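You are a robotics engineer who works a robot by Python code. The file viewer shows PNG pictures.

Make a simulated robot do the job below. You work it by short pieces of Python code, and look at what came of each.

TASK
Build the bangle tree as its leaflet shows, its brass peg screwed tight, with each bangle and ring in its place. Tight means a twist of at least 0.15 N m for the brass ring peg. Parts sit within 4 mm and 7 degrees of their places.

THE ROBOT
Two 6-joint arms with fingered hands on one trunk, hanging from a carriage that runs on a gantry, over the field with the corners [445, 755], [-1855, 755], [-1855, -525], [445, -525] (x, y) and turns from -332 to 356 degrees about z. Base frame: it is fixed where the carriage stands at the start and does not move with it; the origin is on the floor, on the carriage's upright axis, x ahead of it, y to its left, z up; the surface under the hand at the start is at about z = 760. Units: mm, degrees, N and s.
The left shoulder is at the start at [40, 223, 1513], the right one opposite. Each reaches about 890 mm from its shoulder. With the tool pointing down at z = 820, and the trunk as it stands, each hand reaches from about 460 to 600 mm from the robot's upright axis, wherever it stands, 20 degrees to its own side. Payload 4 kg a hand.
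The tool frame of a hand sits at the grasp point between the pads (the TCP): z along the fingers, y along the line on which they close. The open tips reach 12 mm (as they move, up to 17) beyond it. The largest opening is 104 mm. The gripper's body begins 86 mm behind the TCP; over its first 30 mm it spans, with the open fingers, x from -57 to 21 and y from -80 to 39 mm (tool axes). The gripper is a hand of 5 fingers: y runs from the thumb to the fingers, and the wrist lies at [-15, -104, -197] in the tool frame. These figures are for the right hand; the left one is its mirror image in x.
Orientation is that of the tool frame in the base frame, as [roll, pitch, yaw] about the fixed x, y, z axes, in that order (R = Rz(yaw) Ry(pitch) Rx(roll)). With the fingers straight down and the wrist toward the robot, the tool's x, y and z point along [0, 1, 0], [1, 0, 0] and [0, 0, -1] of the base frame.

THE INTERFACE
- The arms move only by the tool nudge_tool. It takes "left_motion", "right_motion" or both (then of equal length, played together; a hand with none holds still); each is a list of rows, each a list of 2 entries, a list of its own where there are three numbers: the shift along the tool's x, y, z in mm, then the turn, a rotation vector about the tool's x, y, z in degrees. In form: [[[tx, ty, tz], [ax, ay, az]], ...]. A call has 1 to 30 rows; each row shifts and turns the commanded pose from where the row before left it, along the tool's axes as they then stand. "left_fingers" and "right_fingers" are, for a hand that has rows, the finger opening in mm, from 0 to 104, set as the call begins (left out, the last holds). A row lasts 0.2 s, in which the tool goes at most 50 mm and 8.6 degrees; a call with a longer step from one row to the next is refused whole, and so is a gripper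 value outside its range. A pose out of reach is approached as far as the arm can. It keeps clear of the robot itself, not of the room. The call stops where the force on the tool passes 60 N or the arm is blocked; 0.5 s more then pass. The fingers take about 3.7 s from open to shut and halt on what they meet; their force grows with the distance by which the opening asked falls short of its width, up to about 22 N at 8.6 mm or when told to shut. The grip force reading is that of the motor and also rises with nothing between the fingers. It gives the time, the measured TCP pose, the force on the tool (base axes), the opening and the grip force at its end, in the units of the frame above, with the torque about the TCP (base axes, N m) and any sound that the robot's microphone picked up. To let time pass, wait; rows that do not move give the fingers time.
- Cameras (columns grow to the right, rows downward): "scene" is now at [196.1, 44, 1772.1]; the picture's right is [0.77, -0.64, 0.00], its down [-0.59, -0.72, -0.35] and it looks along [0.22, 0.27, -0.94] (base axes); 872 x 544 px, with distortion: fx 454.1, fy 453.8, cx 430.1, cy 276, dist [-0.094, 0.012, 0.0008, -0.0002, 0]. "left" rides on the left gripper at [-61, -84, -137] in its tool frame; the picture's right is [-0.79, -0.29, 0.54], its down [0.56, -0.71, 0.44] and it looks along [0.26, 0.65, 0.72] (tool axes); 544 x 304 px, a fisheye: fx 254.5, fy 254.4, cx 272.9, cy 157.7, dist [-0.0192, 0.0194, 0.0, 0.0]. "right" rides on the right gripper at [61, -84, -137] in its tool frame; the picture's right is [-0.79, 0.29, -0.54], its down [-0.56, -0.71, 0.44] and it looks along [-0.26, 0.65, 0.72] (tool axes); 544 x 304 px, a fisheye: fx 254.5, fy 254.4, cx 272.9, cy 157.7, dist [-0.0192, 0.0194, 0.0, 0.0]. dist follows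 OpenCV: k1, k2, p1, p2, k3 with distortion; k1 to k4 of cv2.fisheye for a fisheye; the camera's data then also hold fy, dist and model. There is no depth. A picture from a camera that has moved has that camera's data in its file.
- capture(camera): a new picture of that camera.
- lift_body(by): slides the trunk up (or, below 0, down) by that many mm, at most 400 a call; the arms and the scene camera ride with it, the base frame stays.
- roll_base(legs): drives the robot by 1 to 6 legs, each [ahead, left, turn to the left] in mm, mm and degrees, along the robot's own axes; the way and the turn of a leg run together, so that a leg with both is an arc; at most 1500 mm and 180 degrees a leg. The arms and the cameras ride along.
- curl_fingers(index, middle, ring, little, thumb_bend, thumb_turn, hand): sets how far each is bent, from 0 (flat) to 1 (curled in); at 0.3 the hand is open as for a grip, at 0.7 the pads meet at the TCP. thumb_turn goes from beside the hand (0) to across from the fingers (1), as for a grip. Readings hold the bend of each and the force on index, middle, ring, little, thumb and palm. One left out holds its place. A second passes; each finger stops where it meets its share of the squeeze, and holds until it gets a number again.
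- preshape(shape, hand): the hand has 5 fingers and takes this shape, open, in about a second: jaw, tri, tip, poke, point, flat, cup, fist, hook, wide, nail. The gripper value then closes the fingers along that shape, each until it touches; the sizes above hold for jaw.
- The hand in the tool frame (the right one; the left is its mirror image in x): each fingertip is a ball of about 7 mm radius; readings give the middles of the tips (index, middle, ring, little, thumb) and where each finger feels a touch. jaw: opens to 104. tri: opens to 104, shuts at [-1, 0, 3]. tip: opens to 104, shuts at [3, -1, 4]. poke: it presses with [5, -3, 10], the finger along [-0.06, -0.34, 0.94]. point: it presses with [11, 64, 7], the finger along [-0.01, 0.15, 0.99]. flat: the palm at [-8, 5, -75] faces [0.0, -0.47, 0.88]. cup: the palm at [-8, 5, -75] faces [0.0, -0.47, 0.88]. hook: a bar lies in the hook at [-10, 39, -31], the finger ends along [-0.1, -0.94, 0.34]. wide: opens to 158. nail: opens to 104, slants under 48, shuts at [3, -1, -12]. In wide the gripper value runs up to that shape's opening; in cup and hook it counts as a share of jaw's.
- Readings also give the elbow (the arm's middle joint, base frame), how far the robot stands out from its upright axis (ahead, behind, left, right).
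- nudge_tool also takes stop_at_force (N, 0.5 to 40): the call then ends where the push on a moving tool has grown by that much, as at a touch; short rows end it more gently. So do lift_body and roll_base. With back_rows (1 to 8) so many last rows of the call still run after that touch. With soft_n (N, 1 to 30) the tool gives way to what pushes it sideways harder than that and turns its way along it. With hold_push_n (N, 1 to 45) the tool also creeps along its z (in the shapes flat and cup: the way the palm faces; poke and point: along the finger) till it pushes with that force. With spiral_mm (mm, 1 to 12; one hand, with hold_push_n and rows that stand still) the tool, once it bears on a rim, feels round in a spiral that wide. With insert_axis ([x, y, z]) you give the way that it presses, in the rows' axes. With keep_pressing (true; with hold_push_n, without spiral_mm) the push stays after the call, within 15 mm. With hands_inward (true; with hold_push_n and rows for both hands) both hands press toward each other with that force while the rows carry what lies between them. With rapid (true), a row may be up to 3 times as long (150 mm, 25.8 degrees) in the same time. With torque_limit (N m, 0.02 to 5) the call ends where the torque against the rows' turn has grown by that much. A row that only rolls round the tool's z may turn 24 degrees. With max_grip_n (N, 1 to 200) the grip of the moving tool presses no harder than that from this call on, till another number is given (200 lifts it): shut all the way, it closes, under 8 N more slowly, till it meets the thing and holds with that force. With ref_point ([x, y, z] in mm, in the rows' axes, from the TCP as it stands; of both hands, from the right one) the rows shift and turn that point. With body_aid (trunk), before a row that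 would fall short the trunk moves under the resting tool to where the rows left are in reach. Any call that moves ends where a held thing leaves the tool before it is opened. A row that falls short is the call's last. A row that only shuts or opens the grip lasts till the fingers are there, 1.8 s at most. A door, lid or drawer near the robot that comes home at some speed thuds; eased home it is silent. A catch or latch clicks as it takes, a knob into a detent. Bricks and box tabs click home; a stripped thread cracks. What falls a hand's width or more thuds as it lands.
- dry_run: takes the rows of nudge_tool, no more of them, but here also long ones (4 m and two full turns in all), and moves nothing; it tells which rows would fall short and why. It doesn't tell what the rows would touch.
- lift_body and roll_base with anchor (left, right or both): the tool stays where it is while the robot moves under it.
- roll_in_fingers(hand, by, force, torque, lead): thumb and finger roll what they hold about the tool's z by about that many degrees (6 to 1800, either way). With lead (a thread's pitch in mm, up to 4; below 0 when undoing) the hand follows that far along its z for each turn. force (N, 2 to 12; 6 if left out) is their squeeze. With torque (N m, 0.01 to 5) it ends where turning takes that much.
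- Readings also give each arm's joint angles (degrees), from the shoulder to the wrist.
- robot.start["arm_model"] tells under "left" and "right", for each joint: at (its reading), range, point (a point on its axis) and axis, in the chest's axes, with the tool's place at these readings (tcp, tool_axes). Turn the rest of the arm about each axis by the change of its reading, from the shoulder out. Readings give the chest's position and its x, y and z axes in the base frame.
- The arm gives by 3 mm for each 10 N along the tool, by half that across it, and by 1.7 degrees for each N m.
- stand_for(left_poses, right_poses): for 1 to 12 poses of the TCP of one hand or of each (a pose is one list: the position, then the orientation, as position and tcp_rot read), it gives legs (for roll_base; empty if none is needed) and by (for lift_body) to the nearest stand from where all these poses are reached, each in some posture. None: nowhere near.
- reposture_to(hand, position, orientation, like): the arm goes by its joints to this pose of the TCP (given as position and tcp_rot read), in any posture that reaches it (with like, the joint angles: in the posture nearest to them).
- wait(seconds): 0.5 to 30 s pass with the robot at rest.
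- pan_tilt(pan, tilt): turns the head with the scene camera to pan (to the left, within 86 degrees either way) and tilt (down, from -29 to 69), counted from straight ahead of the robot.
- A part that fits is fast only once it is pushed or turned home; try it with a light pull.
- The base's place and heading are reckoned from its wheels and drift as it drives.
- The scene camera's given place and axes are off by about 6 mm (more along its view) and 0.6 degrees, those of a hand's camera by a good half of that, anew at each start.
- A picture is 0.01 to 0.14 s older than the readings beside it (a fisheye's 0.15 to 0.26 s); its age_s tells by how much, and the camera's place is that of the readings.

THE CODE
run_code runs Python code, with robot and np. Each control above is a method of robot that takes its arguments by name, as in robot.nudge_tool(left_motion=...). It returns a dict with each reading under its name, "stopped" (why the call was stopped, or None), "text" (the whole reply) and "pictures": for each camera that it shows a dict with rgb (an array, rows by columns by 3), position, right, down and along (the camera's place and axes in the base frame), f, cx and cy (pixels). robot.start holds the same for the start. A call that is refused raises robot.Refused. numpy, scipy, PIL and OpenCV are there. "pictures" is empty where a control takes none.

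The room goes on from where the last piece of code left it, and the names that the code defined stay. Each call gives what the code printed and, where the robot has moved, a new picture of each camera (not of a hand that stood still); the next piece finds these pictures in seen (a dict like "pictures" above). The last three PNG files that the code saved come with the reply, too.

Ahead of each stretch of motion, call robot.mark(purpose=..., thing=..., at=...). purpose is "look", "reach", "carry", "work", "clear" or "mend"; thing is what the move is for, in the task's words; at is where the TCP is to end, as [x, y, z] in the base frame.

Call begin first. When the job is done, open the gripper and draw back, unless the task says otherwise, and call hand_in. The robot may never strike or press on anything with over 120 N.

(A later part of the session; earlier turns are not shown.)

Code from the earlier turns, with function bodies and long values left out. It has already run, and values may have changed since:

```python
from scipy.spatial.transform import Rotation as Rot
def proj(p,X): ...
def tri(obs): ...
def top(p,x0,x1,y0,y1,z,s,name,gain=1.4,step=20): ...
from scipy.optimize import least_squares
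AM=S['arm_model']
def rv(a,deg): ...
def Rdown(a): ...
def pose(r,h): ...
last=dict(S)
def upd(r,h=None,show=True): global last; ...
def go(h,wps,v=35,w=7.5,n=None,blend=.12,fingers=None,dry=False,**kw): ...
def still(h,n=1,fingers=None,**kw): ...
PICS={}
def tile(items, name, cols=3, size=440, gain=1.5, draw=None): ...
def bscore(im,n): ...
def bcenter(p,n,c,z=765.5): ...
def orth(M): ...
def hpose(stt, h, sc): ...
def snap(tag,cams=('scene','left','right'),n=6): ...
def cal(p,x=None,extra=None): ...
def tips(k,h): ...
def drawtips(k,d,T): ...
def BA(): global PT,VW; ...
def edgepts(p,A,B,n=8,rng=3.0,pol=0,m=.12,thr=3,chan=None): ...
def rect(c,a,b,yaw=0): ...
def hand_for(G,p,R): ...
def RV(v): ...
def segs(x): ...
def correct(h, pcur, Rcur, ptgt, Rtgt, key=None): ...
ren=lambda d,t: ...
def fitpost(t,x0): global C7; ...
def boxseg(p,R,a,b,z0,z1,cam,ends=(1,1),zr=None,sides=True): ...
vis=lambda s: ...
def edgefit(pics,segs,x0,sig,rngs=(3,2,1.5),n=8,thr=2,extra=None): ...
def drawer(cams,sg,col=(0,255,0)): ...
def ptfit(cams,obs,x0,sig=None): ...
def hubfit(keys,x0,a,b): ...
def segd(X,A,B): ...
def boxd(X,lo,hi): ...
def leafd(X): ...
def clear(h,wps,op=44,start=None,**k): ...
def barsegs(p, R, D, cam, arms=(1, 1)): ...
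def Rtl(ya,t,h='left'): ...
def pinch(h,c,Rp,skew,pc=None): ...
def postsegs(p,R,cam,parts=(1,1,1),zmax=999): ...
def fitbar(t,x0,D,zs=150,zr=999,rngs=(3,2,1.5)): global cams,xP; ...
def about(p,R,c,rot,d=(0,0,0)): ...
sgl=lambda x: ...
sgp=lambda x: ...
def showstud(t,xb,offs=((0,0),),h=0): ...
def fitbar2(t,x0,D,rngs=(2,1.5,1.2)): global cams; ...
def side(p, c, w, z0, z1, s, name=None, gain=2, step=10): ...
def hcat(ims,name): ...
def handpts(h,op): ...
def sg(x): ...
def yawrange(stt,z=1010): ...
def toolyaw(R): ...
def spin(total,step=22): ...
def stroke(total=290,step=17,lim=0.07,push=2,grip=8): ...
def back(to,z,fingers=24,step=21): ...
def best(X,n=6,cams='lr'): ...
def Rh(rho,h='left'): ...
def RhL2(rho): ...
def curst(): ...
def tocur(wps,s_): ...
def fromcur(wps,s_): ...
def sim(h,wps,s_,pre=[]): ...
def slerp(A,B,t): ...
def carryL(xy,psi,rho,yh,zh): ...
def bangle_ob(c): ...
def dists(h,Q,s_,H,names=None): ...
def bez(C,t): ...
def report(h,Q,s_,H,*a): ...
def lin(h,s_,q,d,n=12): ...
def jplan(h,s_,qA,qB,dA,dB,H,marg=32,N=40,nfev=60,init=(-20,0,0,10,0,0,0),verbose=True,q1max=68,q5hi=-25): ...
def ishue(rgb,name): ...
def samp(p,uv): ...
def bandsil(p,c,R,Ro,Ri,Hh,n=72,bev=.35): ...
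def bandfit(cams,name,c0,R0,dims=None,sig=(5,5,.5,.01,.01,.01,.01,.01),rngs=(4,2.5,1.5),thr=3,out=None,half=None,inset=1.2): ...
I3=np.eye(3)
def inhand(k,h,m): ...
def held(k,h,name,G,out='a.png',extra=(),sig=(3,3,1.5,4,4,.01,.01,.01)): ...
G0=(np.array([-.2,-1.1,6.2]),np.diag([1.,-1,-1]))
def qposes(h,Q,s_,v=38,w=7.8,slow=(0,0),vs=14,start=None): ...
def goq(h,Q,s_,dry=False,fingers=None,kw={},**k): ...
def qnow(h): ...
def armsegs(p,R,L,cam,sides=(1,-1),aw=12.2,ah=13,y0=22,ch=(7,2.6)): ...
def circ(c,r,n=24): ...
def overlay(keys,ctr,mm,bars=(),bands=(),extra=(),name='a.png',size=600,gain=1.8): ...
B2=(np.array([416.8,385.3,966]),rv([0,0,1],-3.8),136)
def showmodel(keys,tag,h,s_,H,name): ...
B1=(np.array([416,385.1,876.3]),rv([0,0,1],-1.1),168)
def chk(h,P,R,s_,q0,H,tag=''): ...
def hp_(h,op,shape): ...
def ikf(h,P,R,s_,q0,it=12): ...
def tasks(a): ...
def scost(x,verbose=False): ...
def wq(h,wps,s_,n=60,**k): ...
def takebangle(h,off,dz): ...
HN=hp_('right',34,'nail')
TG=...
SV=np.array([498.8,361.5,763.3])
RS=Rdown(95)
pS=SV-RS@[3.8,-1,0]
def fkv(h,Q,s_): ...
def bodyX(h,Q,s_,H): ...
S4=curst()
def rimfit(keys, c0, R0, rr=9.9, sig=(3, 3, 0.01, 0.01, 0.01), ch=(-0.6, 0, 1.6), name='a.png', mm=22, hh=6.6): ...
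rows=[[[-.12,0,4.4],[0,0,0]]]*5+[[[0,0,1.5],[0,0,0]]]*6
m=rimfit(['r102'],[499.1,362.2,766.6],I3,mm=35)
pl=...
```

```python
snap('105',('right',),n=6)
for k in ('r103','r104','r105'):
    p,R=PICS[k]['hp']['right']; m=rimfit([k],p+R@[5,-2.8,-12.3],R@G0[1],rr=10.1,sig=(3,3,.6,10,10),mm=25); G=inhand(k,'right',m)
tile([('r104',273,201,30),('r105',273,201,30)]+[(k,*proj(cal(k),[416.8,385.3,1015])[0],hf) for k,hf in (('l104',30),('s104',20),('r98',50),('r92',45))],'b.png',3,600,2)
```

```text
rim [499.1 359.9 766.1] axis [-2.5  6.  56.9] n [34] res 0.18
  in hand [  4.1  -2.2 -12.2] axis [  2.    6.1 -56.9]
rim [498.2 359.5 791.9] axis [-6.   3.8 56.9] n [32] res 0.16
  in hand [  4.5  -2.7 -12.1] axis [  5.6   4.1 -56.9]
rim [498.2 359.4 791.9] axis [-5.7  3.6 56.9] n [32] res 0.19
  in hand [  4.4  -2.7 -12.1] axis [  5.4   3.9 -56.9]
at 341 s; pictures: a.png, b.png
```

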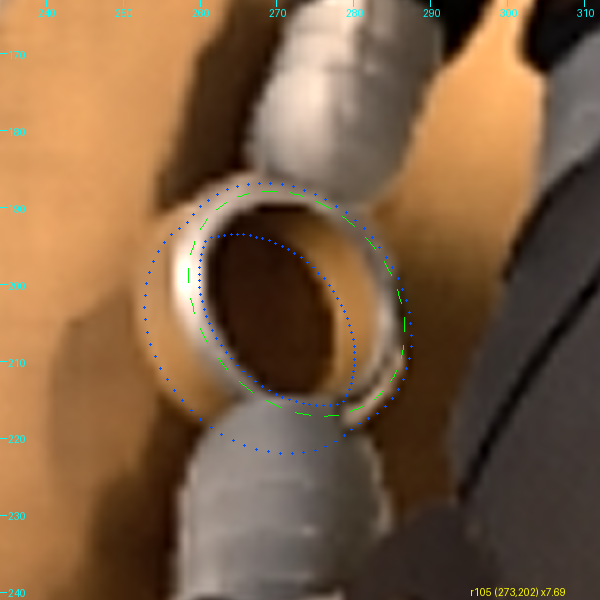

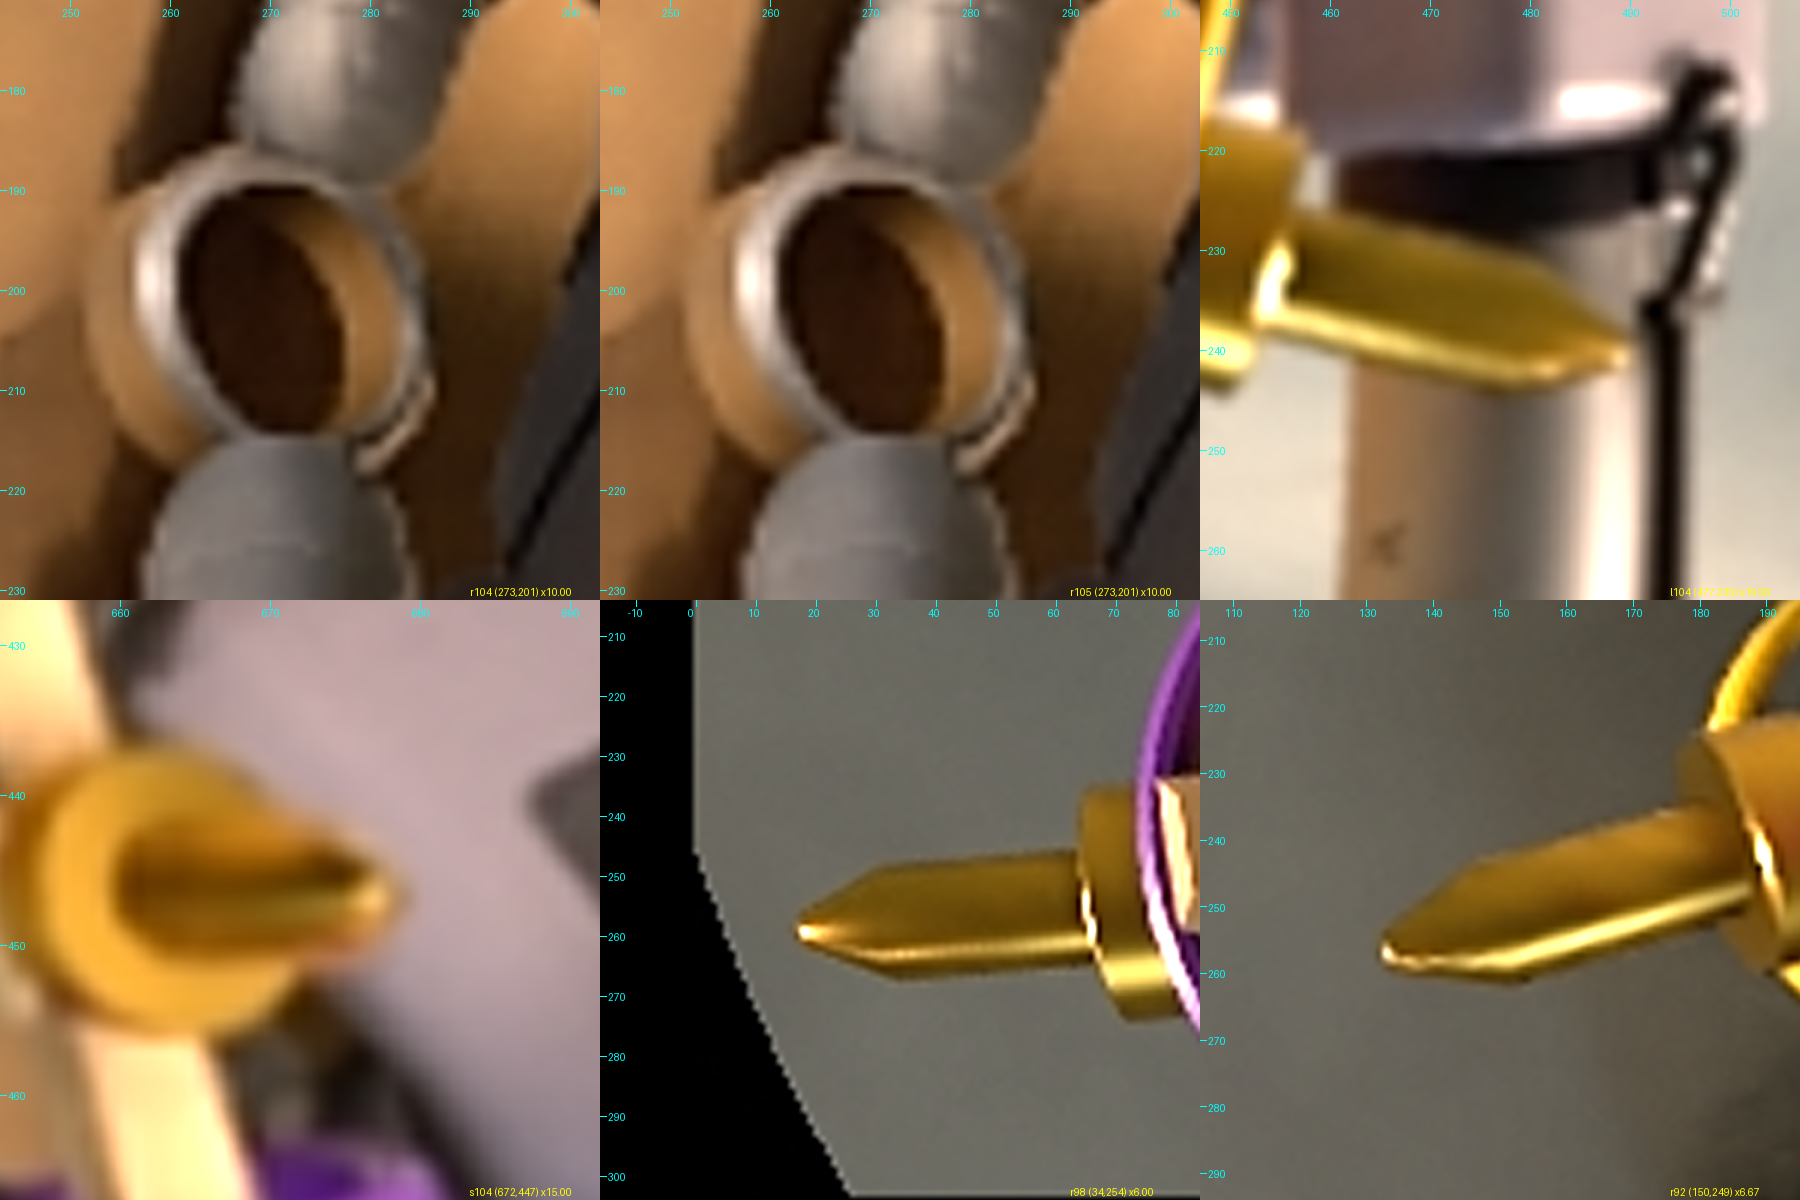

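```python
TIP,res=tri([(cal('l104'),(489.7,240.6)),(cal('s104'),(678.6,446.8)),(cal('r98'),(16.6,259.2)),(cal('r92'),(131.9,257))]); print(TIP,res)
GS=np.array([4.6,-2.8,-8.8]); RG=Rdown(75)
pH=np.array([TIP[0],TIP[1],1040.5])-RG@GS
HN=hp_('right',20,'nail'); HN[0,2]=-12; HN[17,2]=-13; HN[1,1:3]=[40,-18]; HN[18,1:3]=[-40,-18]; print(HN[[0,1,2,17,18]])
wr=[([512,358,860],Rdown(93)),([500,362,1000],Rdown(82)),([462,374,1043],Rdown(76)),(pH+[8,-2,7],RG),(pH,RG)]
Q=wq('right',wr,S4); report('right',Q[:55],S4,HN)
t=go('right',wr,dry=True,v=28)
d,_,_=dists('right',Q[:54],S4,HN)
if 'every row' in t['text'] and min(v.min() for n,v in d.items() if n!='table')>12:
    r=go('right',wr,v=28); print(last['right_fingertips'],last['right_touch'])
    snap('106',n=6)
    p,R=PICS['r106']['hp']['right']; m=rimfit(['r106'],p+R@[4.5,-2.8,-12.1],R@G0[1],rr=10.1,sig=(3,3,.6,10,10),name=None); G=inhand('r106','right',m)
    cr=lambda X:[(X-[2,0,0],X+[2,0,0]),(X-[0,2,0],X+[0,2,0]),(X,X-[0,0,42])]
    overlay(['r106','l106','s106'],TIP,32,[],[(p+R@GS,m[1],11.3,8.5,6.6)],cr(TIP),gain=2.2); print(p+R@GS)
```

```text
[ 415.3  385.5 1030.2] [1.1, 2.6, 1.4, 0.8]
[[  9.  17. -12.   8.]
 [  9.  40. -18.   9.]
 [  9.  50. -42.  11.]
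 [ -0. -17. -13.   9.]
 [ -0. -40. -18.  10.]]
  len 294.0 qmin [  12.    2.    0.   49.   30. -102.  -87.] qmax [ 26.  10.   0. 118.  45. -69. -36.]
    {'post': (49, 0, 4), 'table': (24, 0, 0), 'base': (18, 0, 1), 'bar1': (28, 0, 24), 'bar2': (31, 7, 24), 'peg': (23, 54, 0), 'yel': (34, 22, 2), 'hubs': (46, 0, 4), 'red': (32, 3, 2), 'pur': (40, 0, 32), 'teal': (39, 0, 20)}
    [[502, 362, 780], [506, 361, 810], [510, 359, 843], [511, 358, 876], [508, 359, 909], [505, 360, 943], [502, 361, 976], [494, 364, 1006], [473, 371, 1031], [446, 379, 1041]]
13 every row is in reach
right fingertips at the last pose, as now bent (base frame): [[419.0, 402.0, 1044.0], [431.0, 382.0, 1085.0], [447.0, 374.0, 1092.0], [461.0, 368.0, 1098.0], [416.0, 369.0, 1044.0]]
t 343.9 stopped: None
  right position=[422.6, 387.5, 1032.0] tcp_rot=[-179.9, 0.1, 164.9] ft_force=[0.2, 0.2, -0.4] moment=[0.01, -0.03, 0.01] opening=16.5 grasp_force=2.9 finger forces=[3.8, 0.1, 0.1, 0.0, 3.8, 0.0] joint angles=[8.9, -2.8, 0.0, 120.2, 25.5, -102.5, -38.7]
  > right_touch: [[7.2, 7.9, -12.5], -, -, -, [2.5, -12.6, -13.5]]
  > right joints allow a turn about the tool's z of: [20.0, -30.0]
[[7.2, 12.7, -12.3], [-9.3, -2.6, -55.7], [-26.7, -5.4, -62.8], [-43.0, -7.3, -69.6], [-0.1, -19.3, -13.2]] [[7.2, 7.9, -12.5], None, None, None, [2.5, -12.6, -13.5]]
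rim [ 417.3  387.4 1044. ] axis [-4.3  2.9 57.1] n [26] res 0.25
  in hand [  4.8  -1.9 -12.6] axis [  4.9   1.7 -57.1]
[ 417.2  386.6 1040.2]
at 344 s; pictures: scene, right, a.png
```

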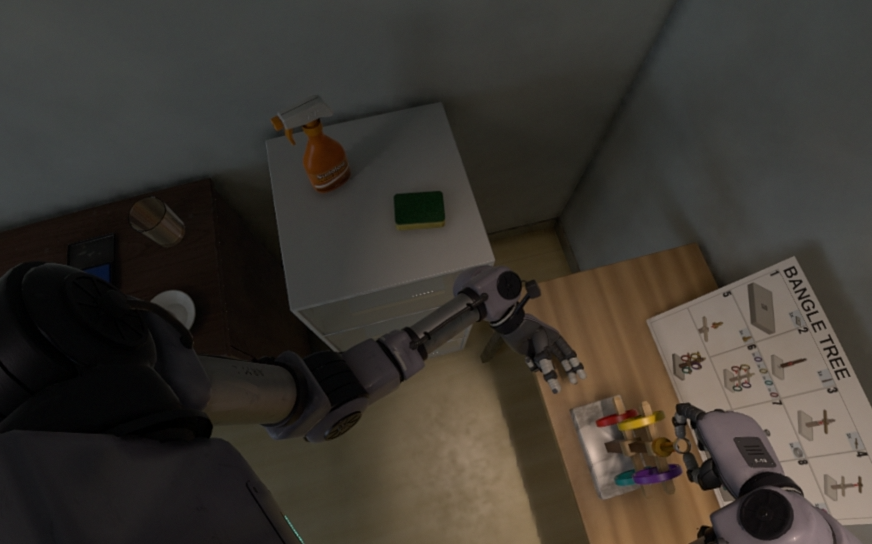

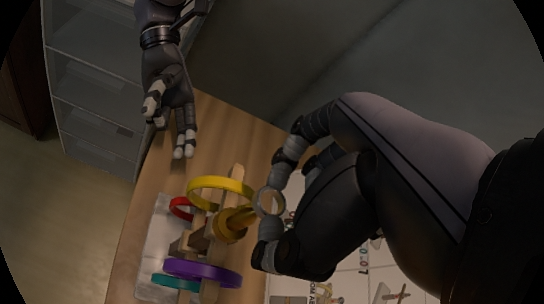

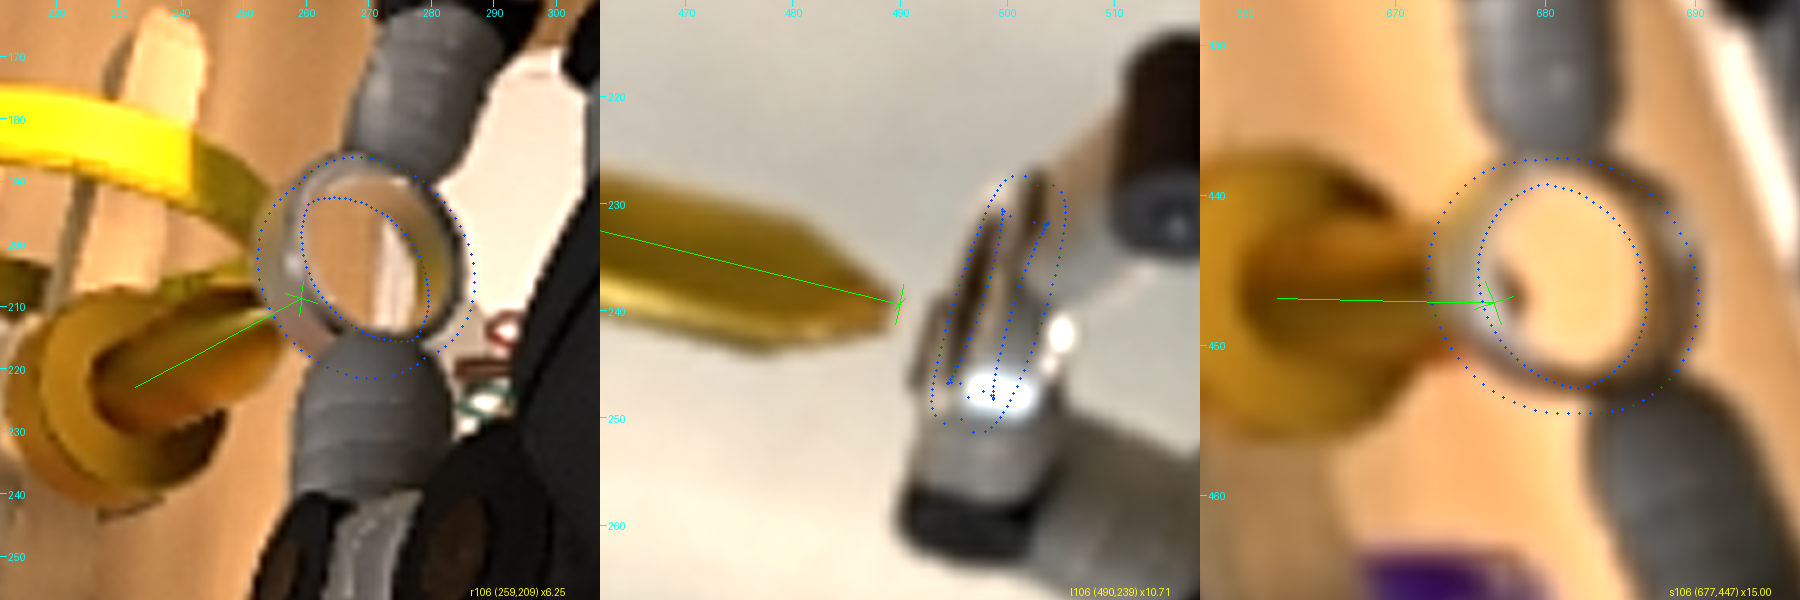

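```python
pl,Rl=pose(last,'right')
r=go('right',[(pl+[-2.0,-1.8,-4],None),(pl+[-2.0,-1.8,-17],None)],v=5); print(last['right_fingertips'],last['right_touch'])
snap('107',n=6)
p,R=PICS['r107']['hp']['right']; m=rimfit(['r107'],p+R@[4.7,-2.3,-12.3],R@G0[1],rr=10.1,sig=(3,3,.6,10,10),name=None); G=inhand('r107','right',m)
GS=np.array([4.7,-2.3,-9.0])
overlay(['r107','l107','s107'],TIP-[0,0,10],32,[],[(p+R@GS,m[1],11.3,8.5,6.6)],cr(TIP),gain=2.2); print(p+R@GS)
```

```text
t 345.2 stopped: None
  right position=[419.8, 387.5, 1014.2] tcp_rot=[-179.9, 0.0, 165.0] ft_force=[0.4, 0.2, -0.5] moment=[-0.01, -0.04, -0.03] opening=16.2 grasp_force=3.3 finger forces=[3.6, 0.0, 0.0, 0.1, 3.6, 0.0] joint angles=[7.2, -2.5, 0.0, 118.9, 25.5, -99.8, -40.0]
  > right_touch: [[7.9, 8.4, -12.0], -, -, -, [1.5, -13.0, -12.5]]
  > right joints allow a turn about the tool's z of: [20.0, -30.0]
[[7.0, 13.0, -10.5], [-10.6, -2.9, -53.1], [-26.9, -6.4, -61.2], [-42.5, -8.2, -67.6], [-0.1, -19.3, -13.2]] [[7.9, 8.4, -12.0], None, None, None, [1.5, -13.0, -12.5]]
rim [ 415.5  385.4 1026.2] axis [-3.9  8.2 56.6] n [35] res 0.21
  in hand [  4.1  -2.5 -12.1] axis [  5.9   6.8 -56.6]
[ 415.   385.7 1023.1]
at 345 s; pictures: scene, right, a.png
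```

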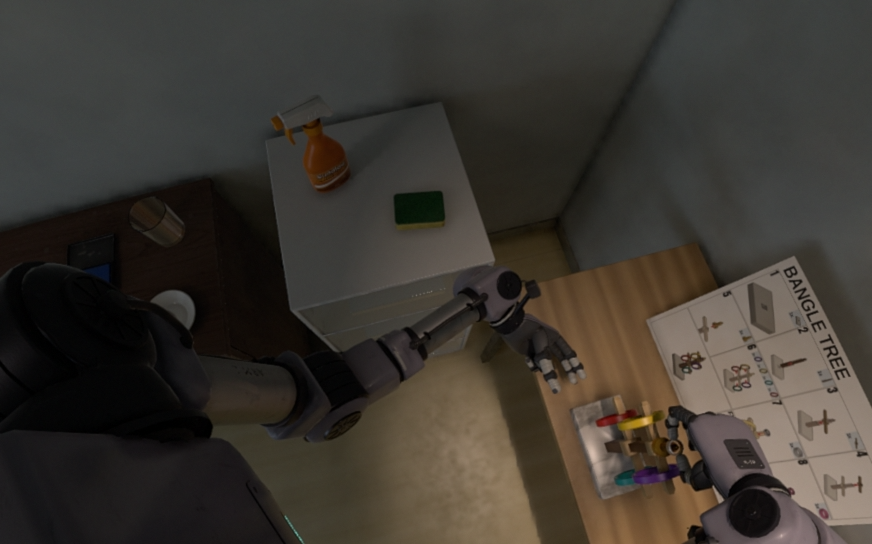

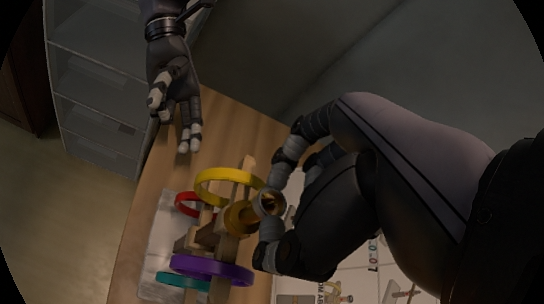

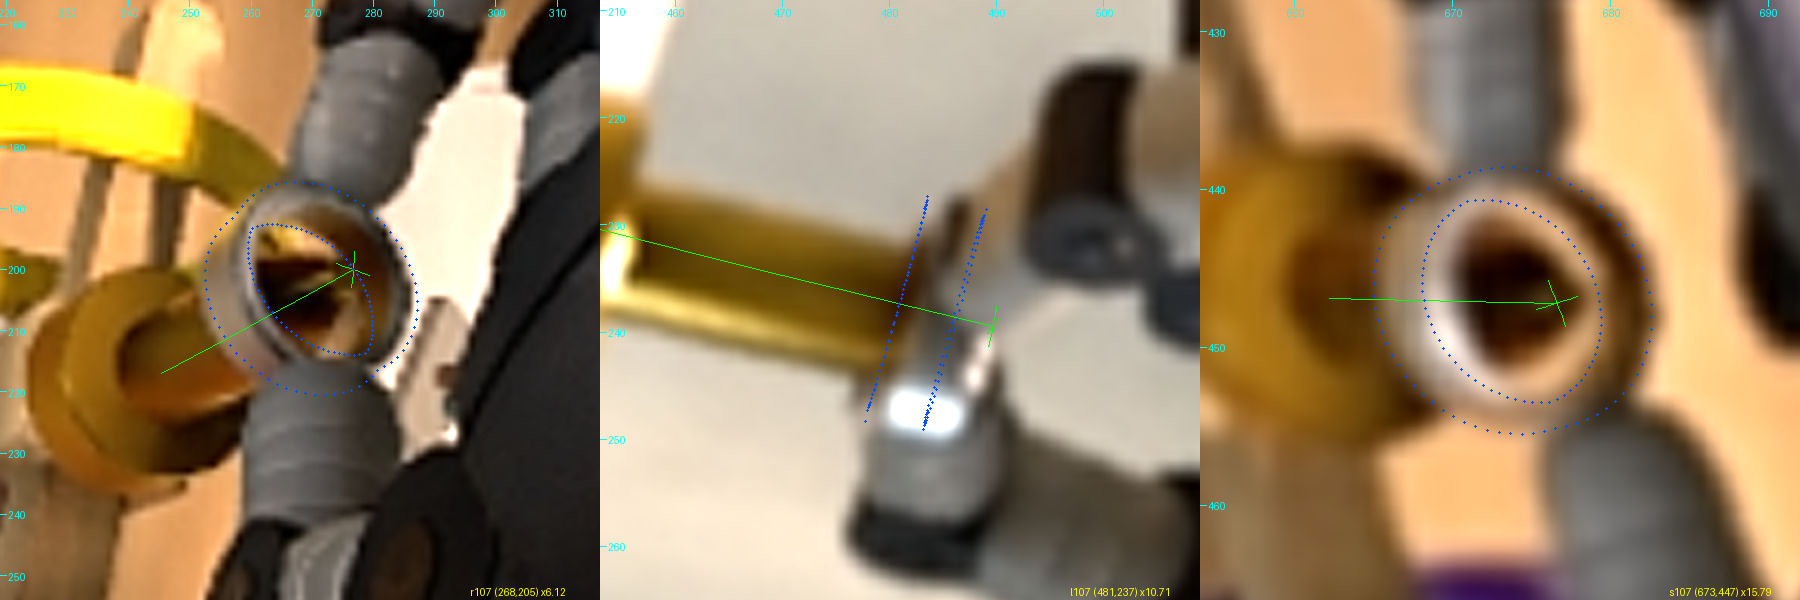

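```python
pl,Rl=pose(last,'right')
r=go('right',[(pl+[0.5,-0.3,-30],None)],v=5,stop_at_force=2); print(last['right_fingertips'],last['right_touch'])
snap('108',n=6)
p,R=PICS['r108']['hp']['right']; print(p+R@GS)
overlay(['r108','l108','s108'],TIP-[0,0,28],36,[],[],cr(TIP),gain=2.2)
```

```text
t 347.6 stopped: stopped in row 8 (right hand): the force on the tool changed by as much as was asked; the commanded pose now lies on the row's line, as far along as the tool got
  right position=[420.4, 385.1, 985.8] tcp_rot=[-179.9, 0.0, 165.0] ft_force=[-0.2, -0.2, 1.6] moment=[-0.02, 0.01, -0.01] opening=16.5 grasp_force=2.8 finger forces=[3.4, 0.0, 0.0, 0.0, 4.0, 0.0] joint angles=[5.2, -2.2, 0.0, 115.5, 25.6, -94.9, -42.3]
  > right_touch: [[7.8, 7.5, -11.2], -, -, -, [2.8, -13.1, -11.8]]
  > right joints allow a turn about the tool's z of: [20.0, -40.0]
  > stopped in row 8 (right hand): the force on the tool changed by as much as was asked; the commanded pose now lies on the row's line, as far along as the tool got
[[6.9, 13.1, -11.9], [-10.6, -2.9, -53.1], [-26.9, -6.4, -61.2], [-42.5, -8.2, -67.6], [-0.1, -19.3, -13.2]] [[7.8, 7.5, -11.2], None, None, None, [2.8, -13.1, -11.8]]
[415.1 384.5 994.2]
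at 348 s; pictures: scene, right, a.png
```

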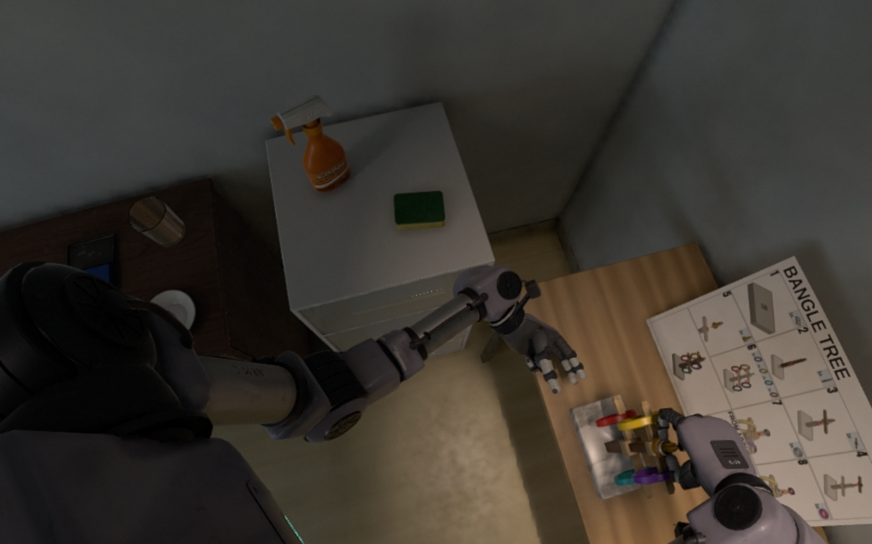

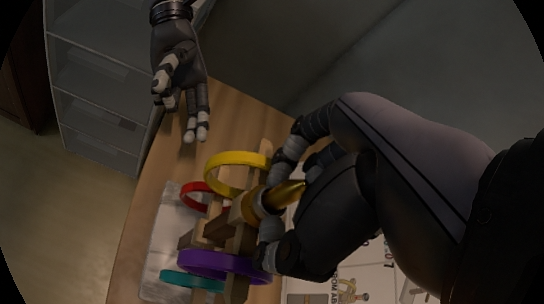

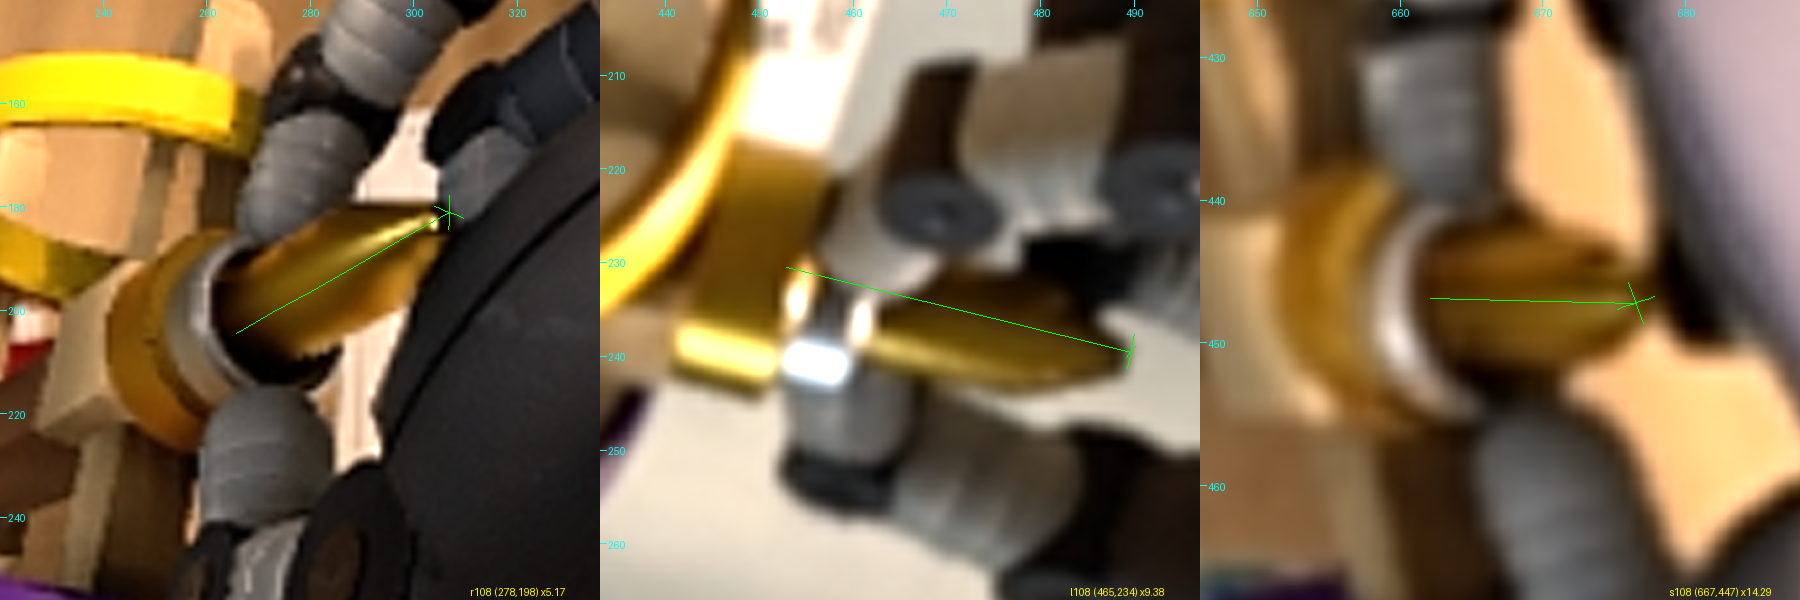

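```python
robot.mark(purpose='clear',thing='silver ring',at=[421,385,1038])
r=still('right',1,fingers=33); print(last['right_fingertips'])
snap('109',n=6)
overlay(['r109','l109','s109'],TIP-[0,0,28],36,[],[],[],gain=2.2)
HN=hp_('right',33,'nail'); HN[0,2]=-12; HN[17,2]=-13; HN[1,1:3]=[44,-18]; HN[18,1:3]=[-44,-18]
PK=np.array([584.5,137.4,763.4])
for psi in (-20,-10,0,10,20,30):
    R=Rdown(psi); chk('right',PK-R@[4,-1,-9],R,S4,[16,14,0,40,-10,-31,40],HN,str(psi))
top(cal('s84'),480,680,60,260,762,4,'b.png')
```

```text
t 349.1 stopped: None
  right position=[420.2, 385.1, 985.7] tcp_rot=[-179.9, 0.0, 165.0] ft_force=[0.1, -0.1, 0.3] moment=[0.01, 0.0, -0.02] opening=36.0 grasp_force=0.3 finger forces=[0.3, 0.0, 0.0, 0.0, 0.0, 0.1] joint angles=[5.2, -2.2, 0.0, 115.5, 25.6, -94.9, -42.3]
  > left_mean force: [-0.15, 0.29, -0.07]
  > right_mean force: [-0.05, -0.04, 0.73]
  > right_touch: [[9.4, 20.9, -4.0], -, -, -, -]
  > right joints allow a turn about the tool's z of: [20.0, -40.0]
[[8.3, 24.6, -12.6], [-9.2, -3.0, -48.4], [-25.8, -7.1, -56.5], [-41.6, -10.2, -62.1], [-0.5, -25.2, -13.3]]
   -20 [ 15.  14.   0.  44. -22. -33.  60.] e 0 m 37 {'leaf': (35, 4), 'caddy': (16, 13)}
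   -10 [ 14.  15.   0.  46. -12. -30.  44.] e 0 m 38 {'leaf': (30, 4), 'caddy': (14, 22)}
   0 [ 13.  17.   0.  48.   2. -28.  25.] e 0 m 40 {'leaf': (23, 3), 'caddy': (13, 22)}
   10 [ 13.  19.   0.  50.  18. -28.   3.] e 0 m 42 {'leaf': (15, 3), 'caddy': (14, 22)}
   20 [ 15.  21.   0.  49.  34. -30. -18.] e 0 m 44 {'leaf': (8, 3), 'caddy': (16, 23)}
   30 [ 17.  23.   0.  46.  48. -34. -38.] e 0 m 44 {'leaf': (1, 3), 'caddy': (13, 23)}
at 349 s; pictures: scene, right, a.png, b.png
```

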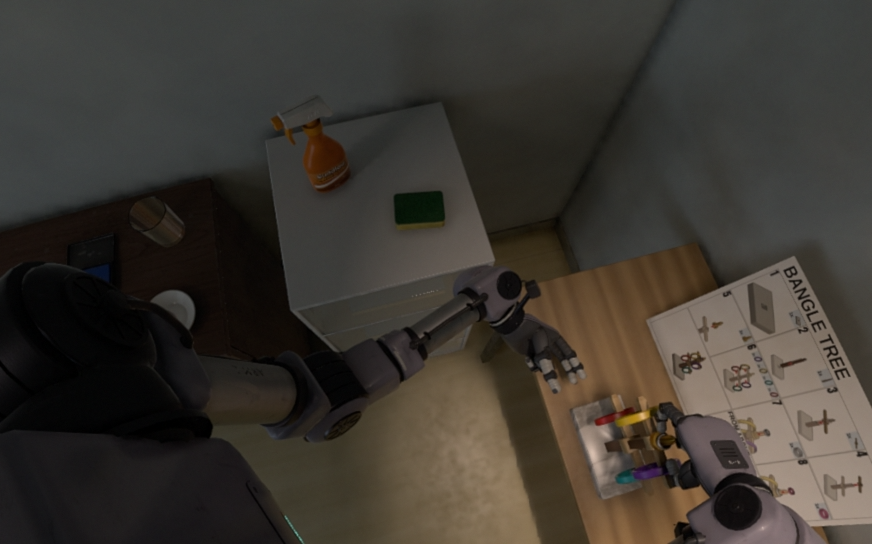

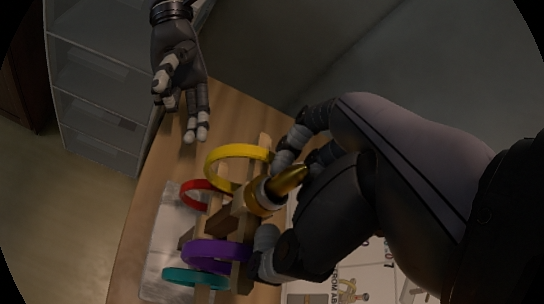

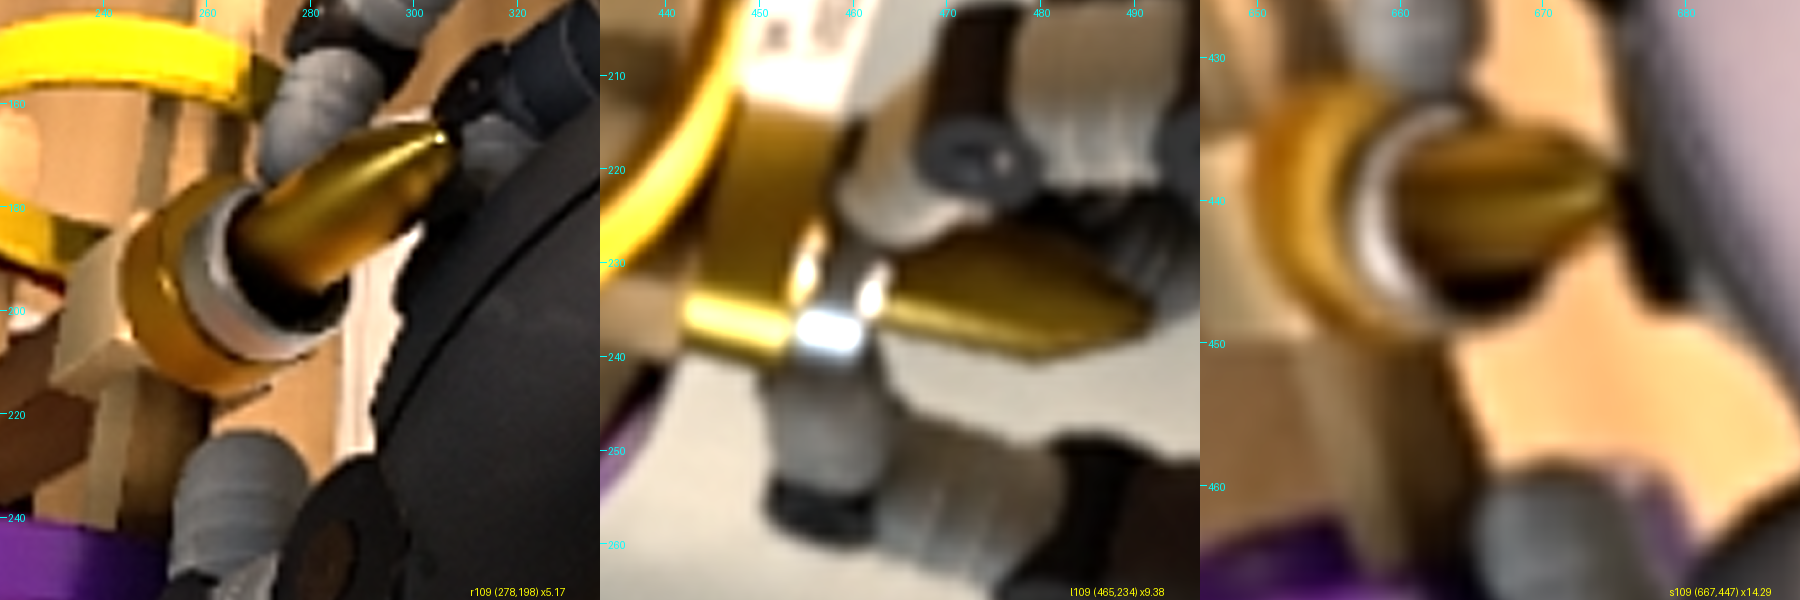

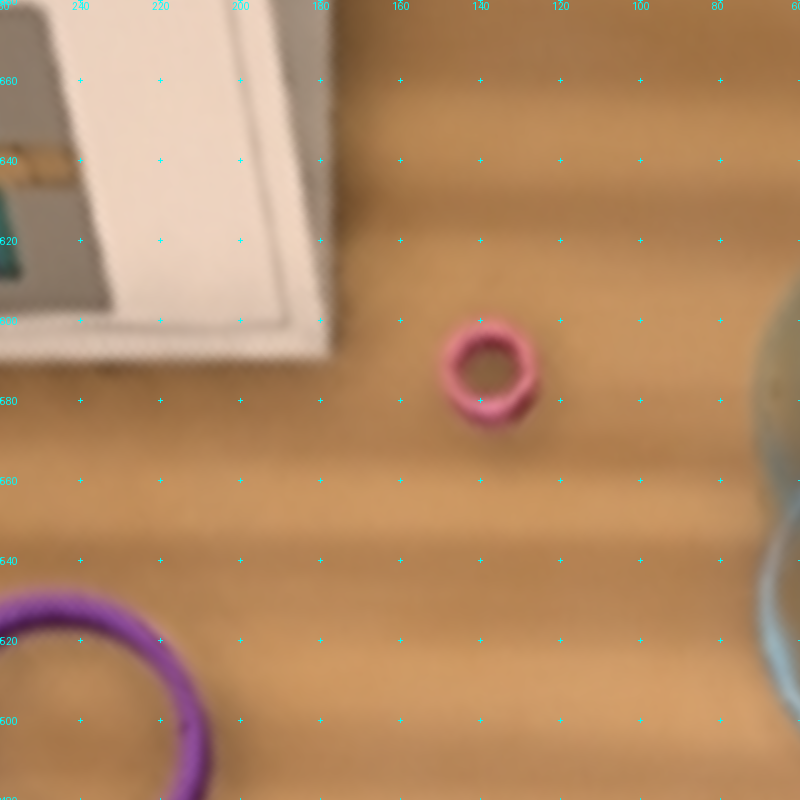

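```python
rows=[[[0,-2.5,0],[0,0,0]],[[0,-2.5,0],[0,0,0]],[[0,-1.8,-.4],[0,0,0]],[[0,-.3,-2.5],[0,0,0]],[[0,1,-9],[0,0,0]],[[0,1.5,-16],[0,0,0]],[[0,1.5,-17],[0,0,0]],[[-2,0,-9],[0,0,0]]]
r=upd(robot.nudge_tool(right_motion=rows),'right'); print(last['right_fingertips'])
snap('110',n=6)
overlay(['r110','l110','s110'],TIP-[0,0,28],36,[],[],cr(TIP),gain=2.2)
overlay(['r106','s106','l106','r110','s110','l110'],np.array([415,385,925.]),115,[B1,B2],TG,name='b.png')
```

```text
t 351.1 stopped: None
  right position=[422.4, 382.4, 1039.6] tcp_rot=[-179.9, 0.0, 165.0] ft_force=[-0.1, -1.0, 0.0] moment=[0.02, 0.02, 0.01] opening=34.2 grasp_force=0.0 finger forces=[0.1, 0.1, 0.0, 0.0, 0.0, 0.0] joint angles=[9.1, -1.5, 0.0, 121.7, 26.9, -103.7, -37.4]
  > right joints allow a turn about the tool's z of: [20.0, -30.0]
[[7.7, 23.0, -12.2], [-10.4, -2.9, -47.2], [-25.8, -7.1, -56.5], [-41.8, -8.9, -61.6], [0.1, -24.4, -12.2]]
at 351 s; pictures: scene, right, a.png, b.png
```

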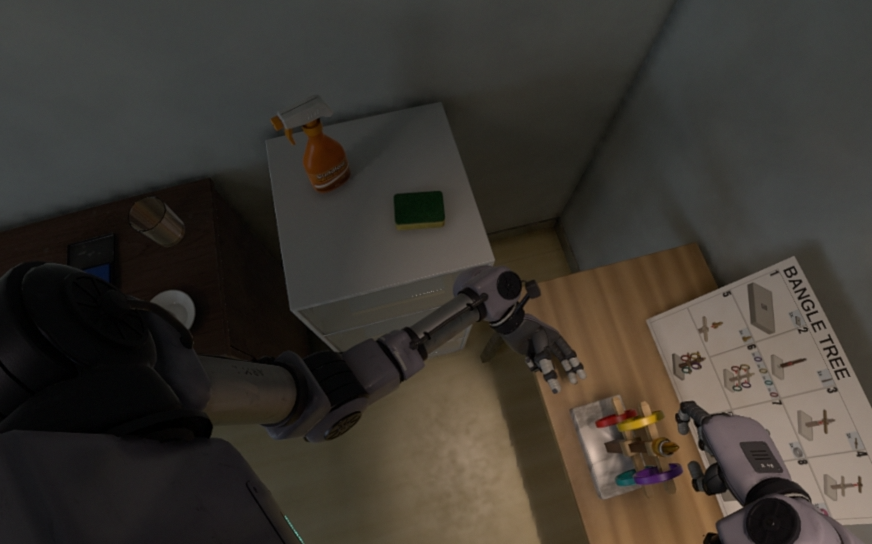

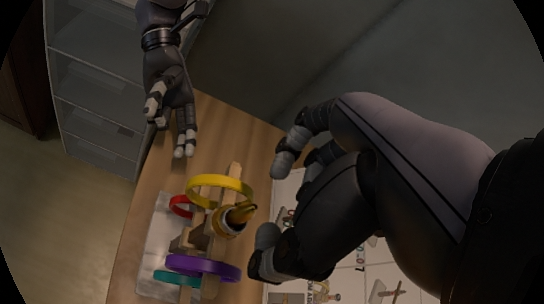

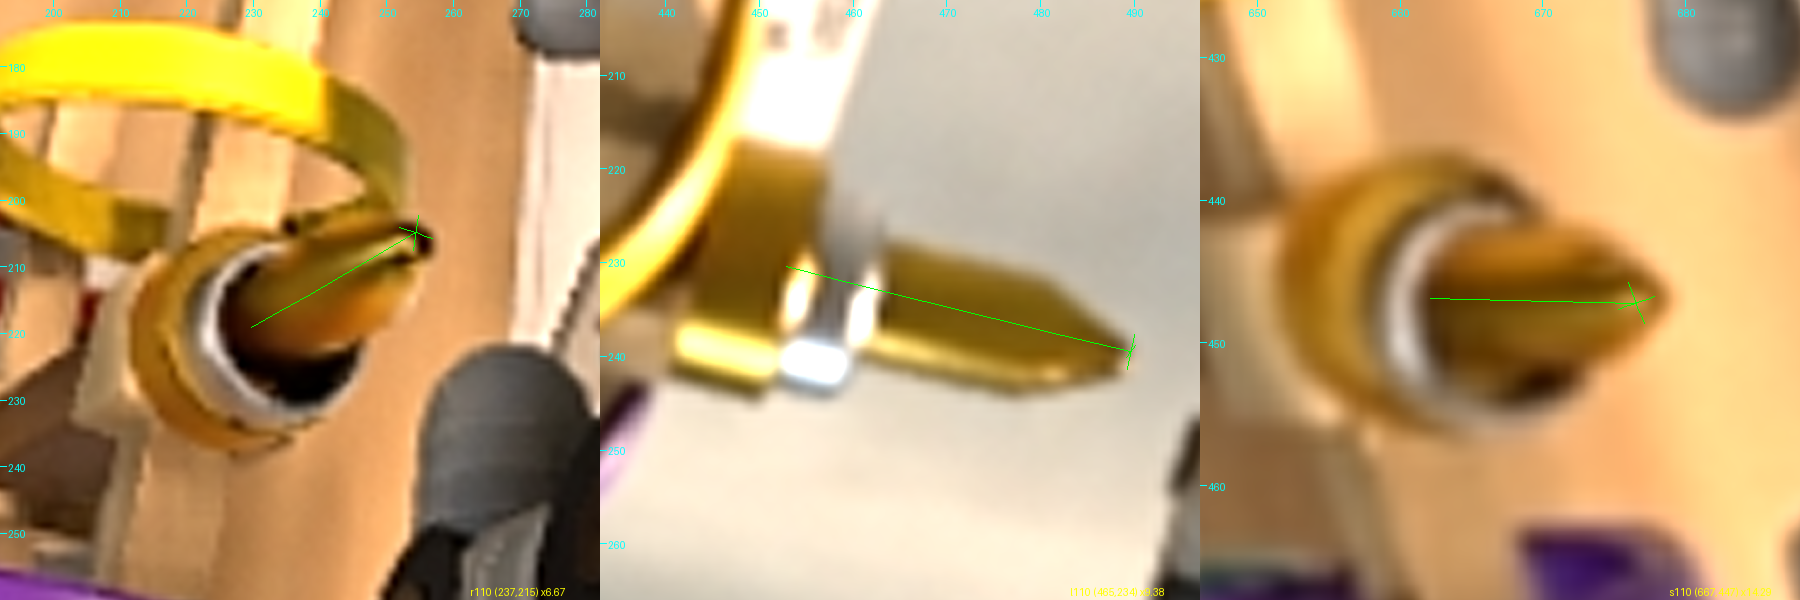

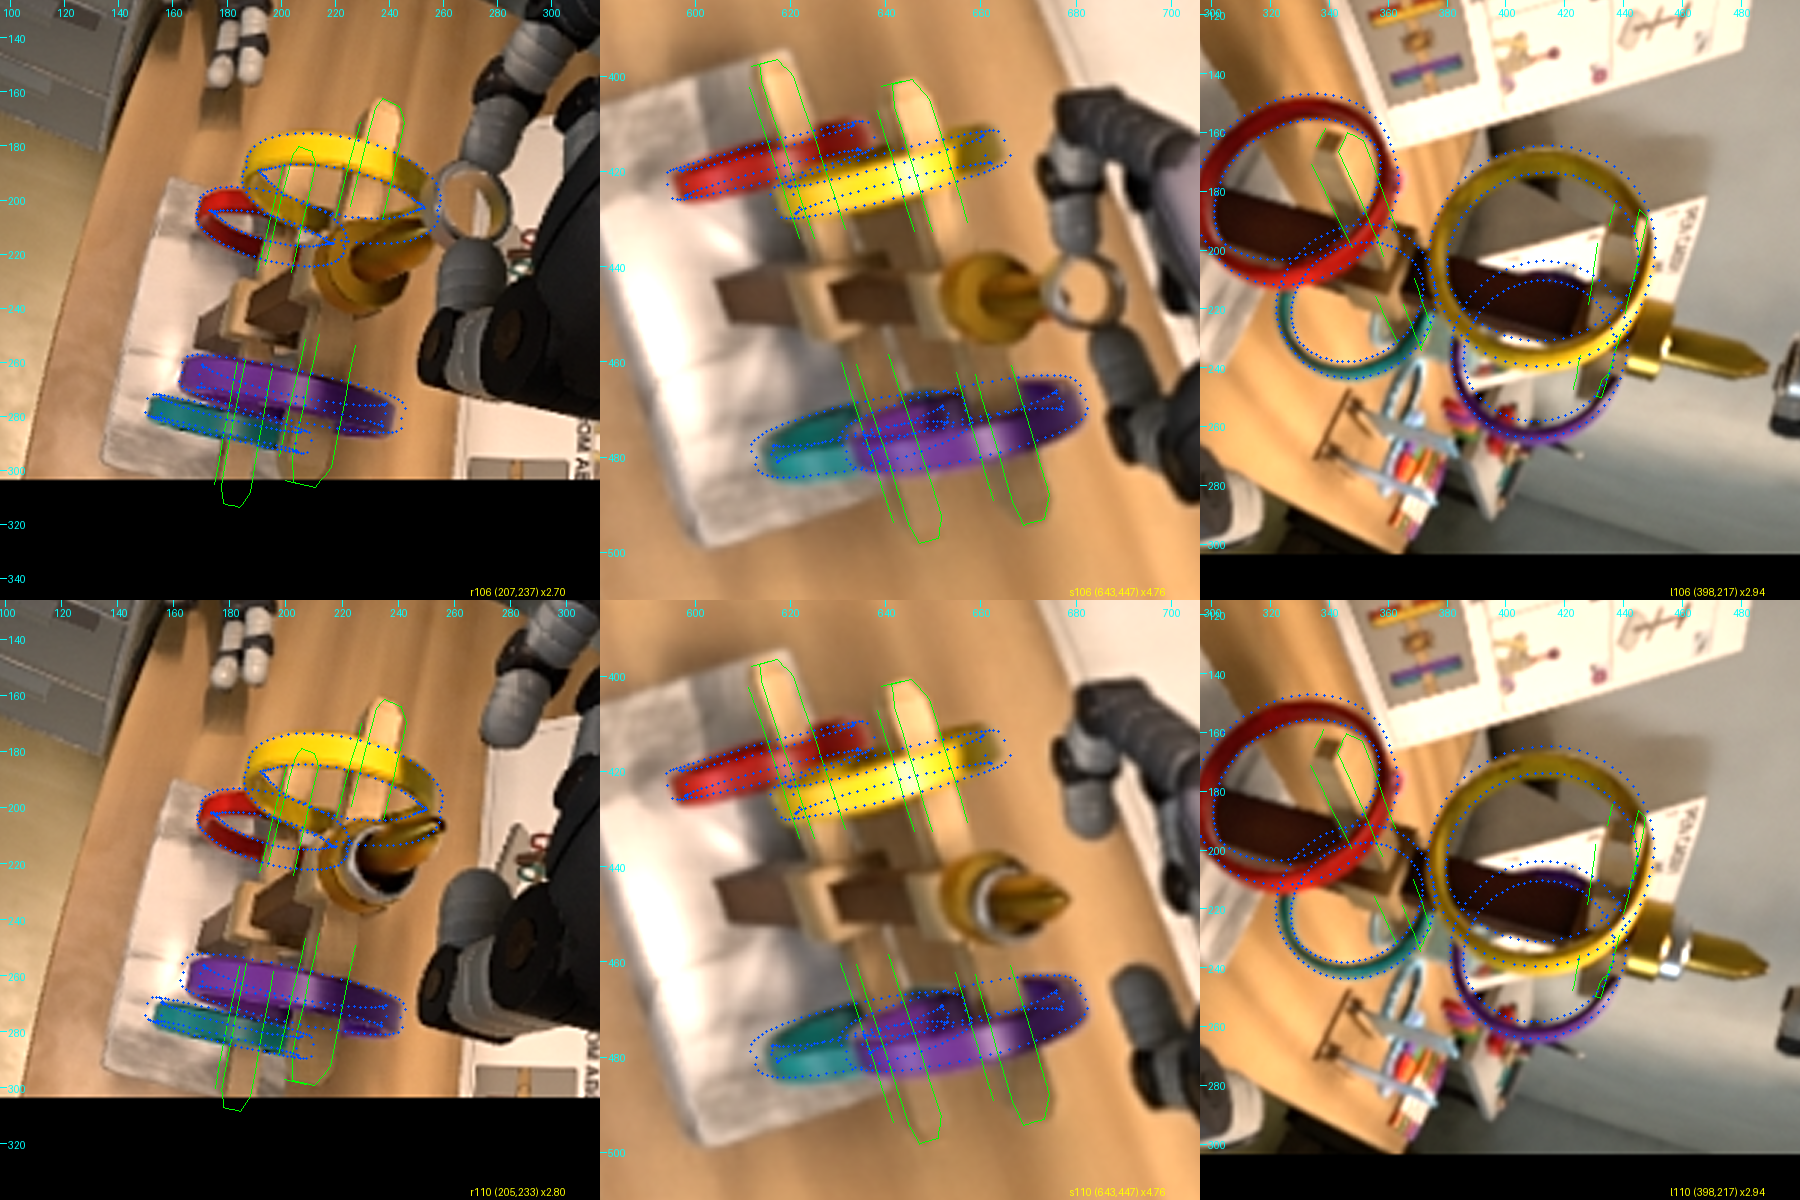

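```python
RK=Rdown(-6); pK=PK-RK@[3.9,-1.2,0]; pK[2]=778
qK,e=ikf('right',pK,RK,S4,[14,15,0,50,-8,-32,38]); print(qK,e)
QK=jplan('right',S4,qnow('right'),qK,[6,-8,2],[0,0,20],HN,marg=32,init=(0,0,0,0,0,0,0),q5hi=-28)
report('right',QK[25:],S4,HN)
goq('right',QK,S4,dry=True,slow=(0,20),vs=20)
print(sim('right',[(pK+[0,0,200],RK),(pK-[0,0,26],RK)],S4).split('\n')[0])
```

```text
[ 10.4  16.6   0.   56.   -4.5 -34.7  35.6] 0.01502452249932694
  1131 len 429.0 qmin [   5.   -2.    0.   56.   -5. -104.  -37.] qmax [ 10.  21.   0. 122.  32. -35.  36.]
    {'post': (48, 1, 0), 'table': (22, 171, 0), 'leaf': (28, 171, 3), 'caddy': (19, 158, 13), 'peg': (16, 8, 0)}
    [[422, 382, 1040], [438, 360, 1042], [465, 323, 1024], [492, 283, 995], [516, 242, 962], [537, 201, 925], [557, 164, 888], [574, 139, 851], [584, 133, 814], [585, 133, 778]]
  len 388.0 qmin [   5.    7.    0.   56.   -5. -101.  -29.] qmax [ 10.  21.   0. 120.  31. -35.  36.]
    {'table': (22, 146, 0), 'leaf': (28, 146, 3), 'caddy': (19, 133, 13), 'peg': (24, 0, 0)}
    [[446, 349, 1038], [469, 317, 1020], [492, 283, 995], [513, 249, 967], [531, 214, 937], [547, 181, 906], [563, 153, 874], [577, 136, 843], [584, 133, 812], [585, 133, 782]]
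16 every row is in reach
right fingertips at the last pose, as now bent (base frame): [[608.0, 139.0, 790.0], [580.0, 123.0, 825.0], [574.0, 108.0, 834.0], [571.0, 92.0, 840.0], [560.0, 136.0, 791.0]]
every row is in reach
at 351 s; pictures: scene
```

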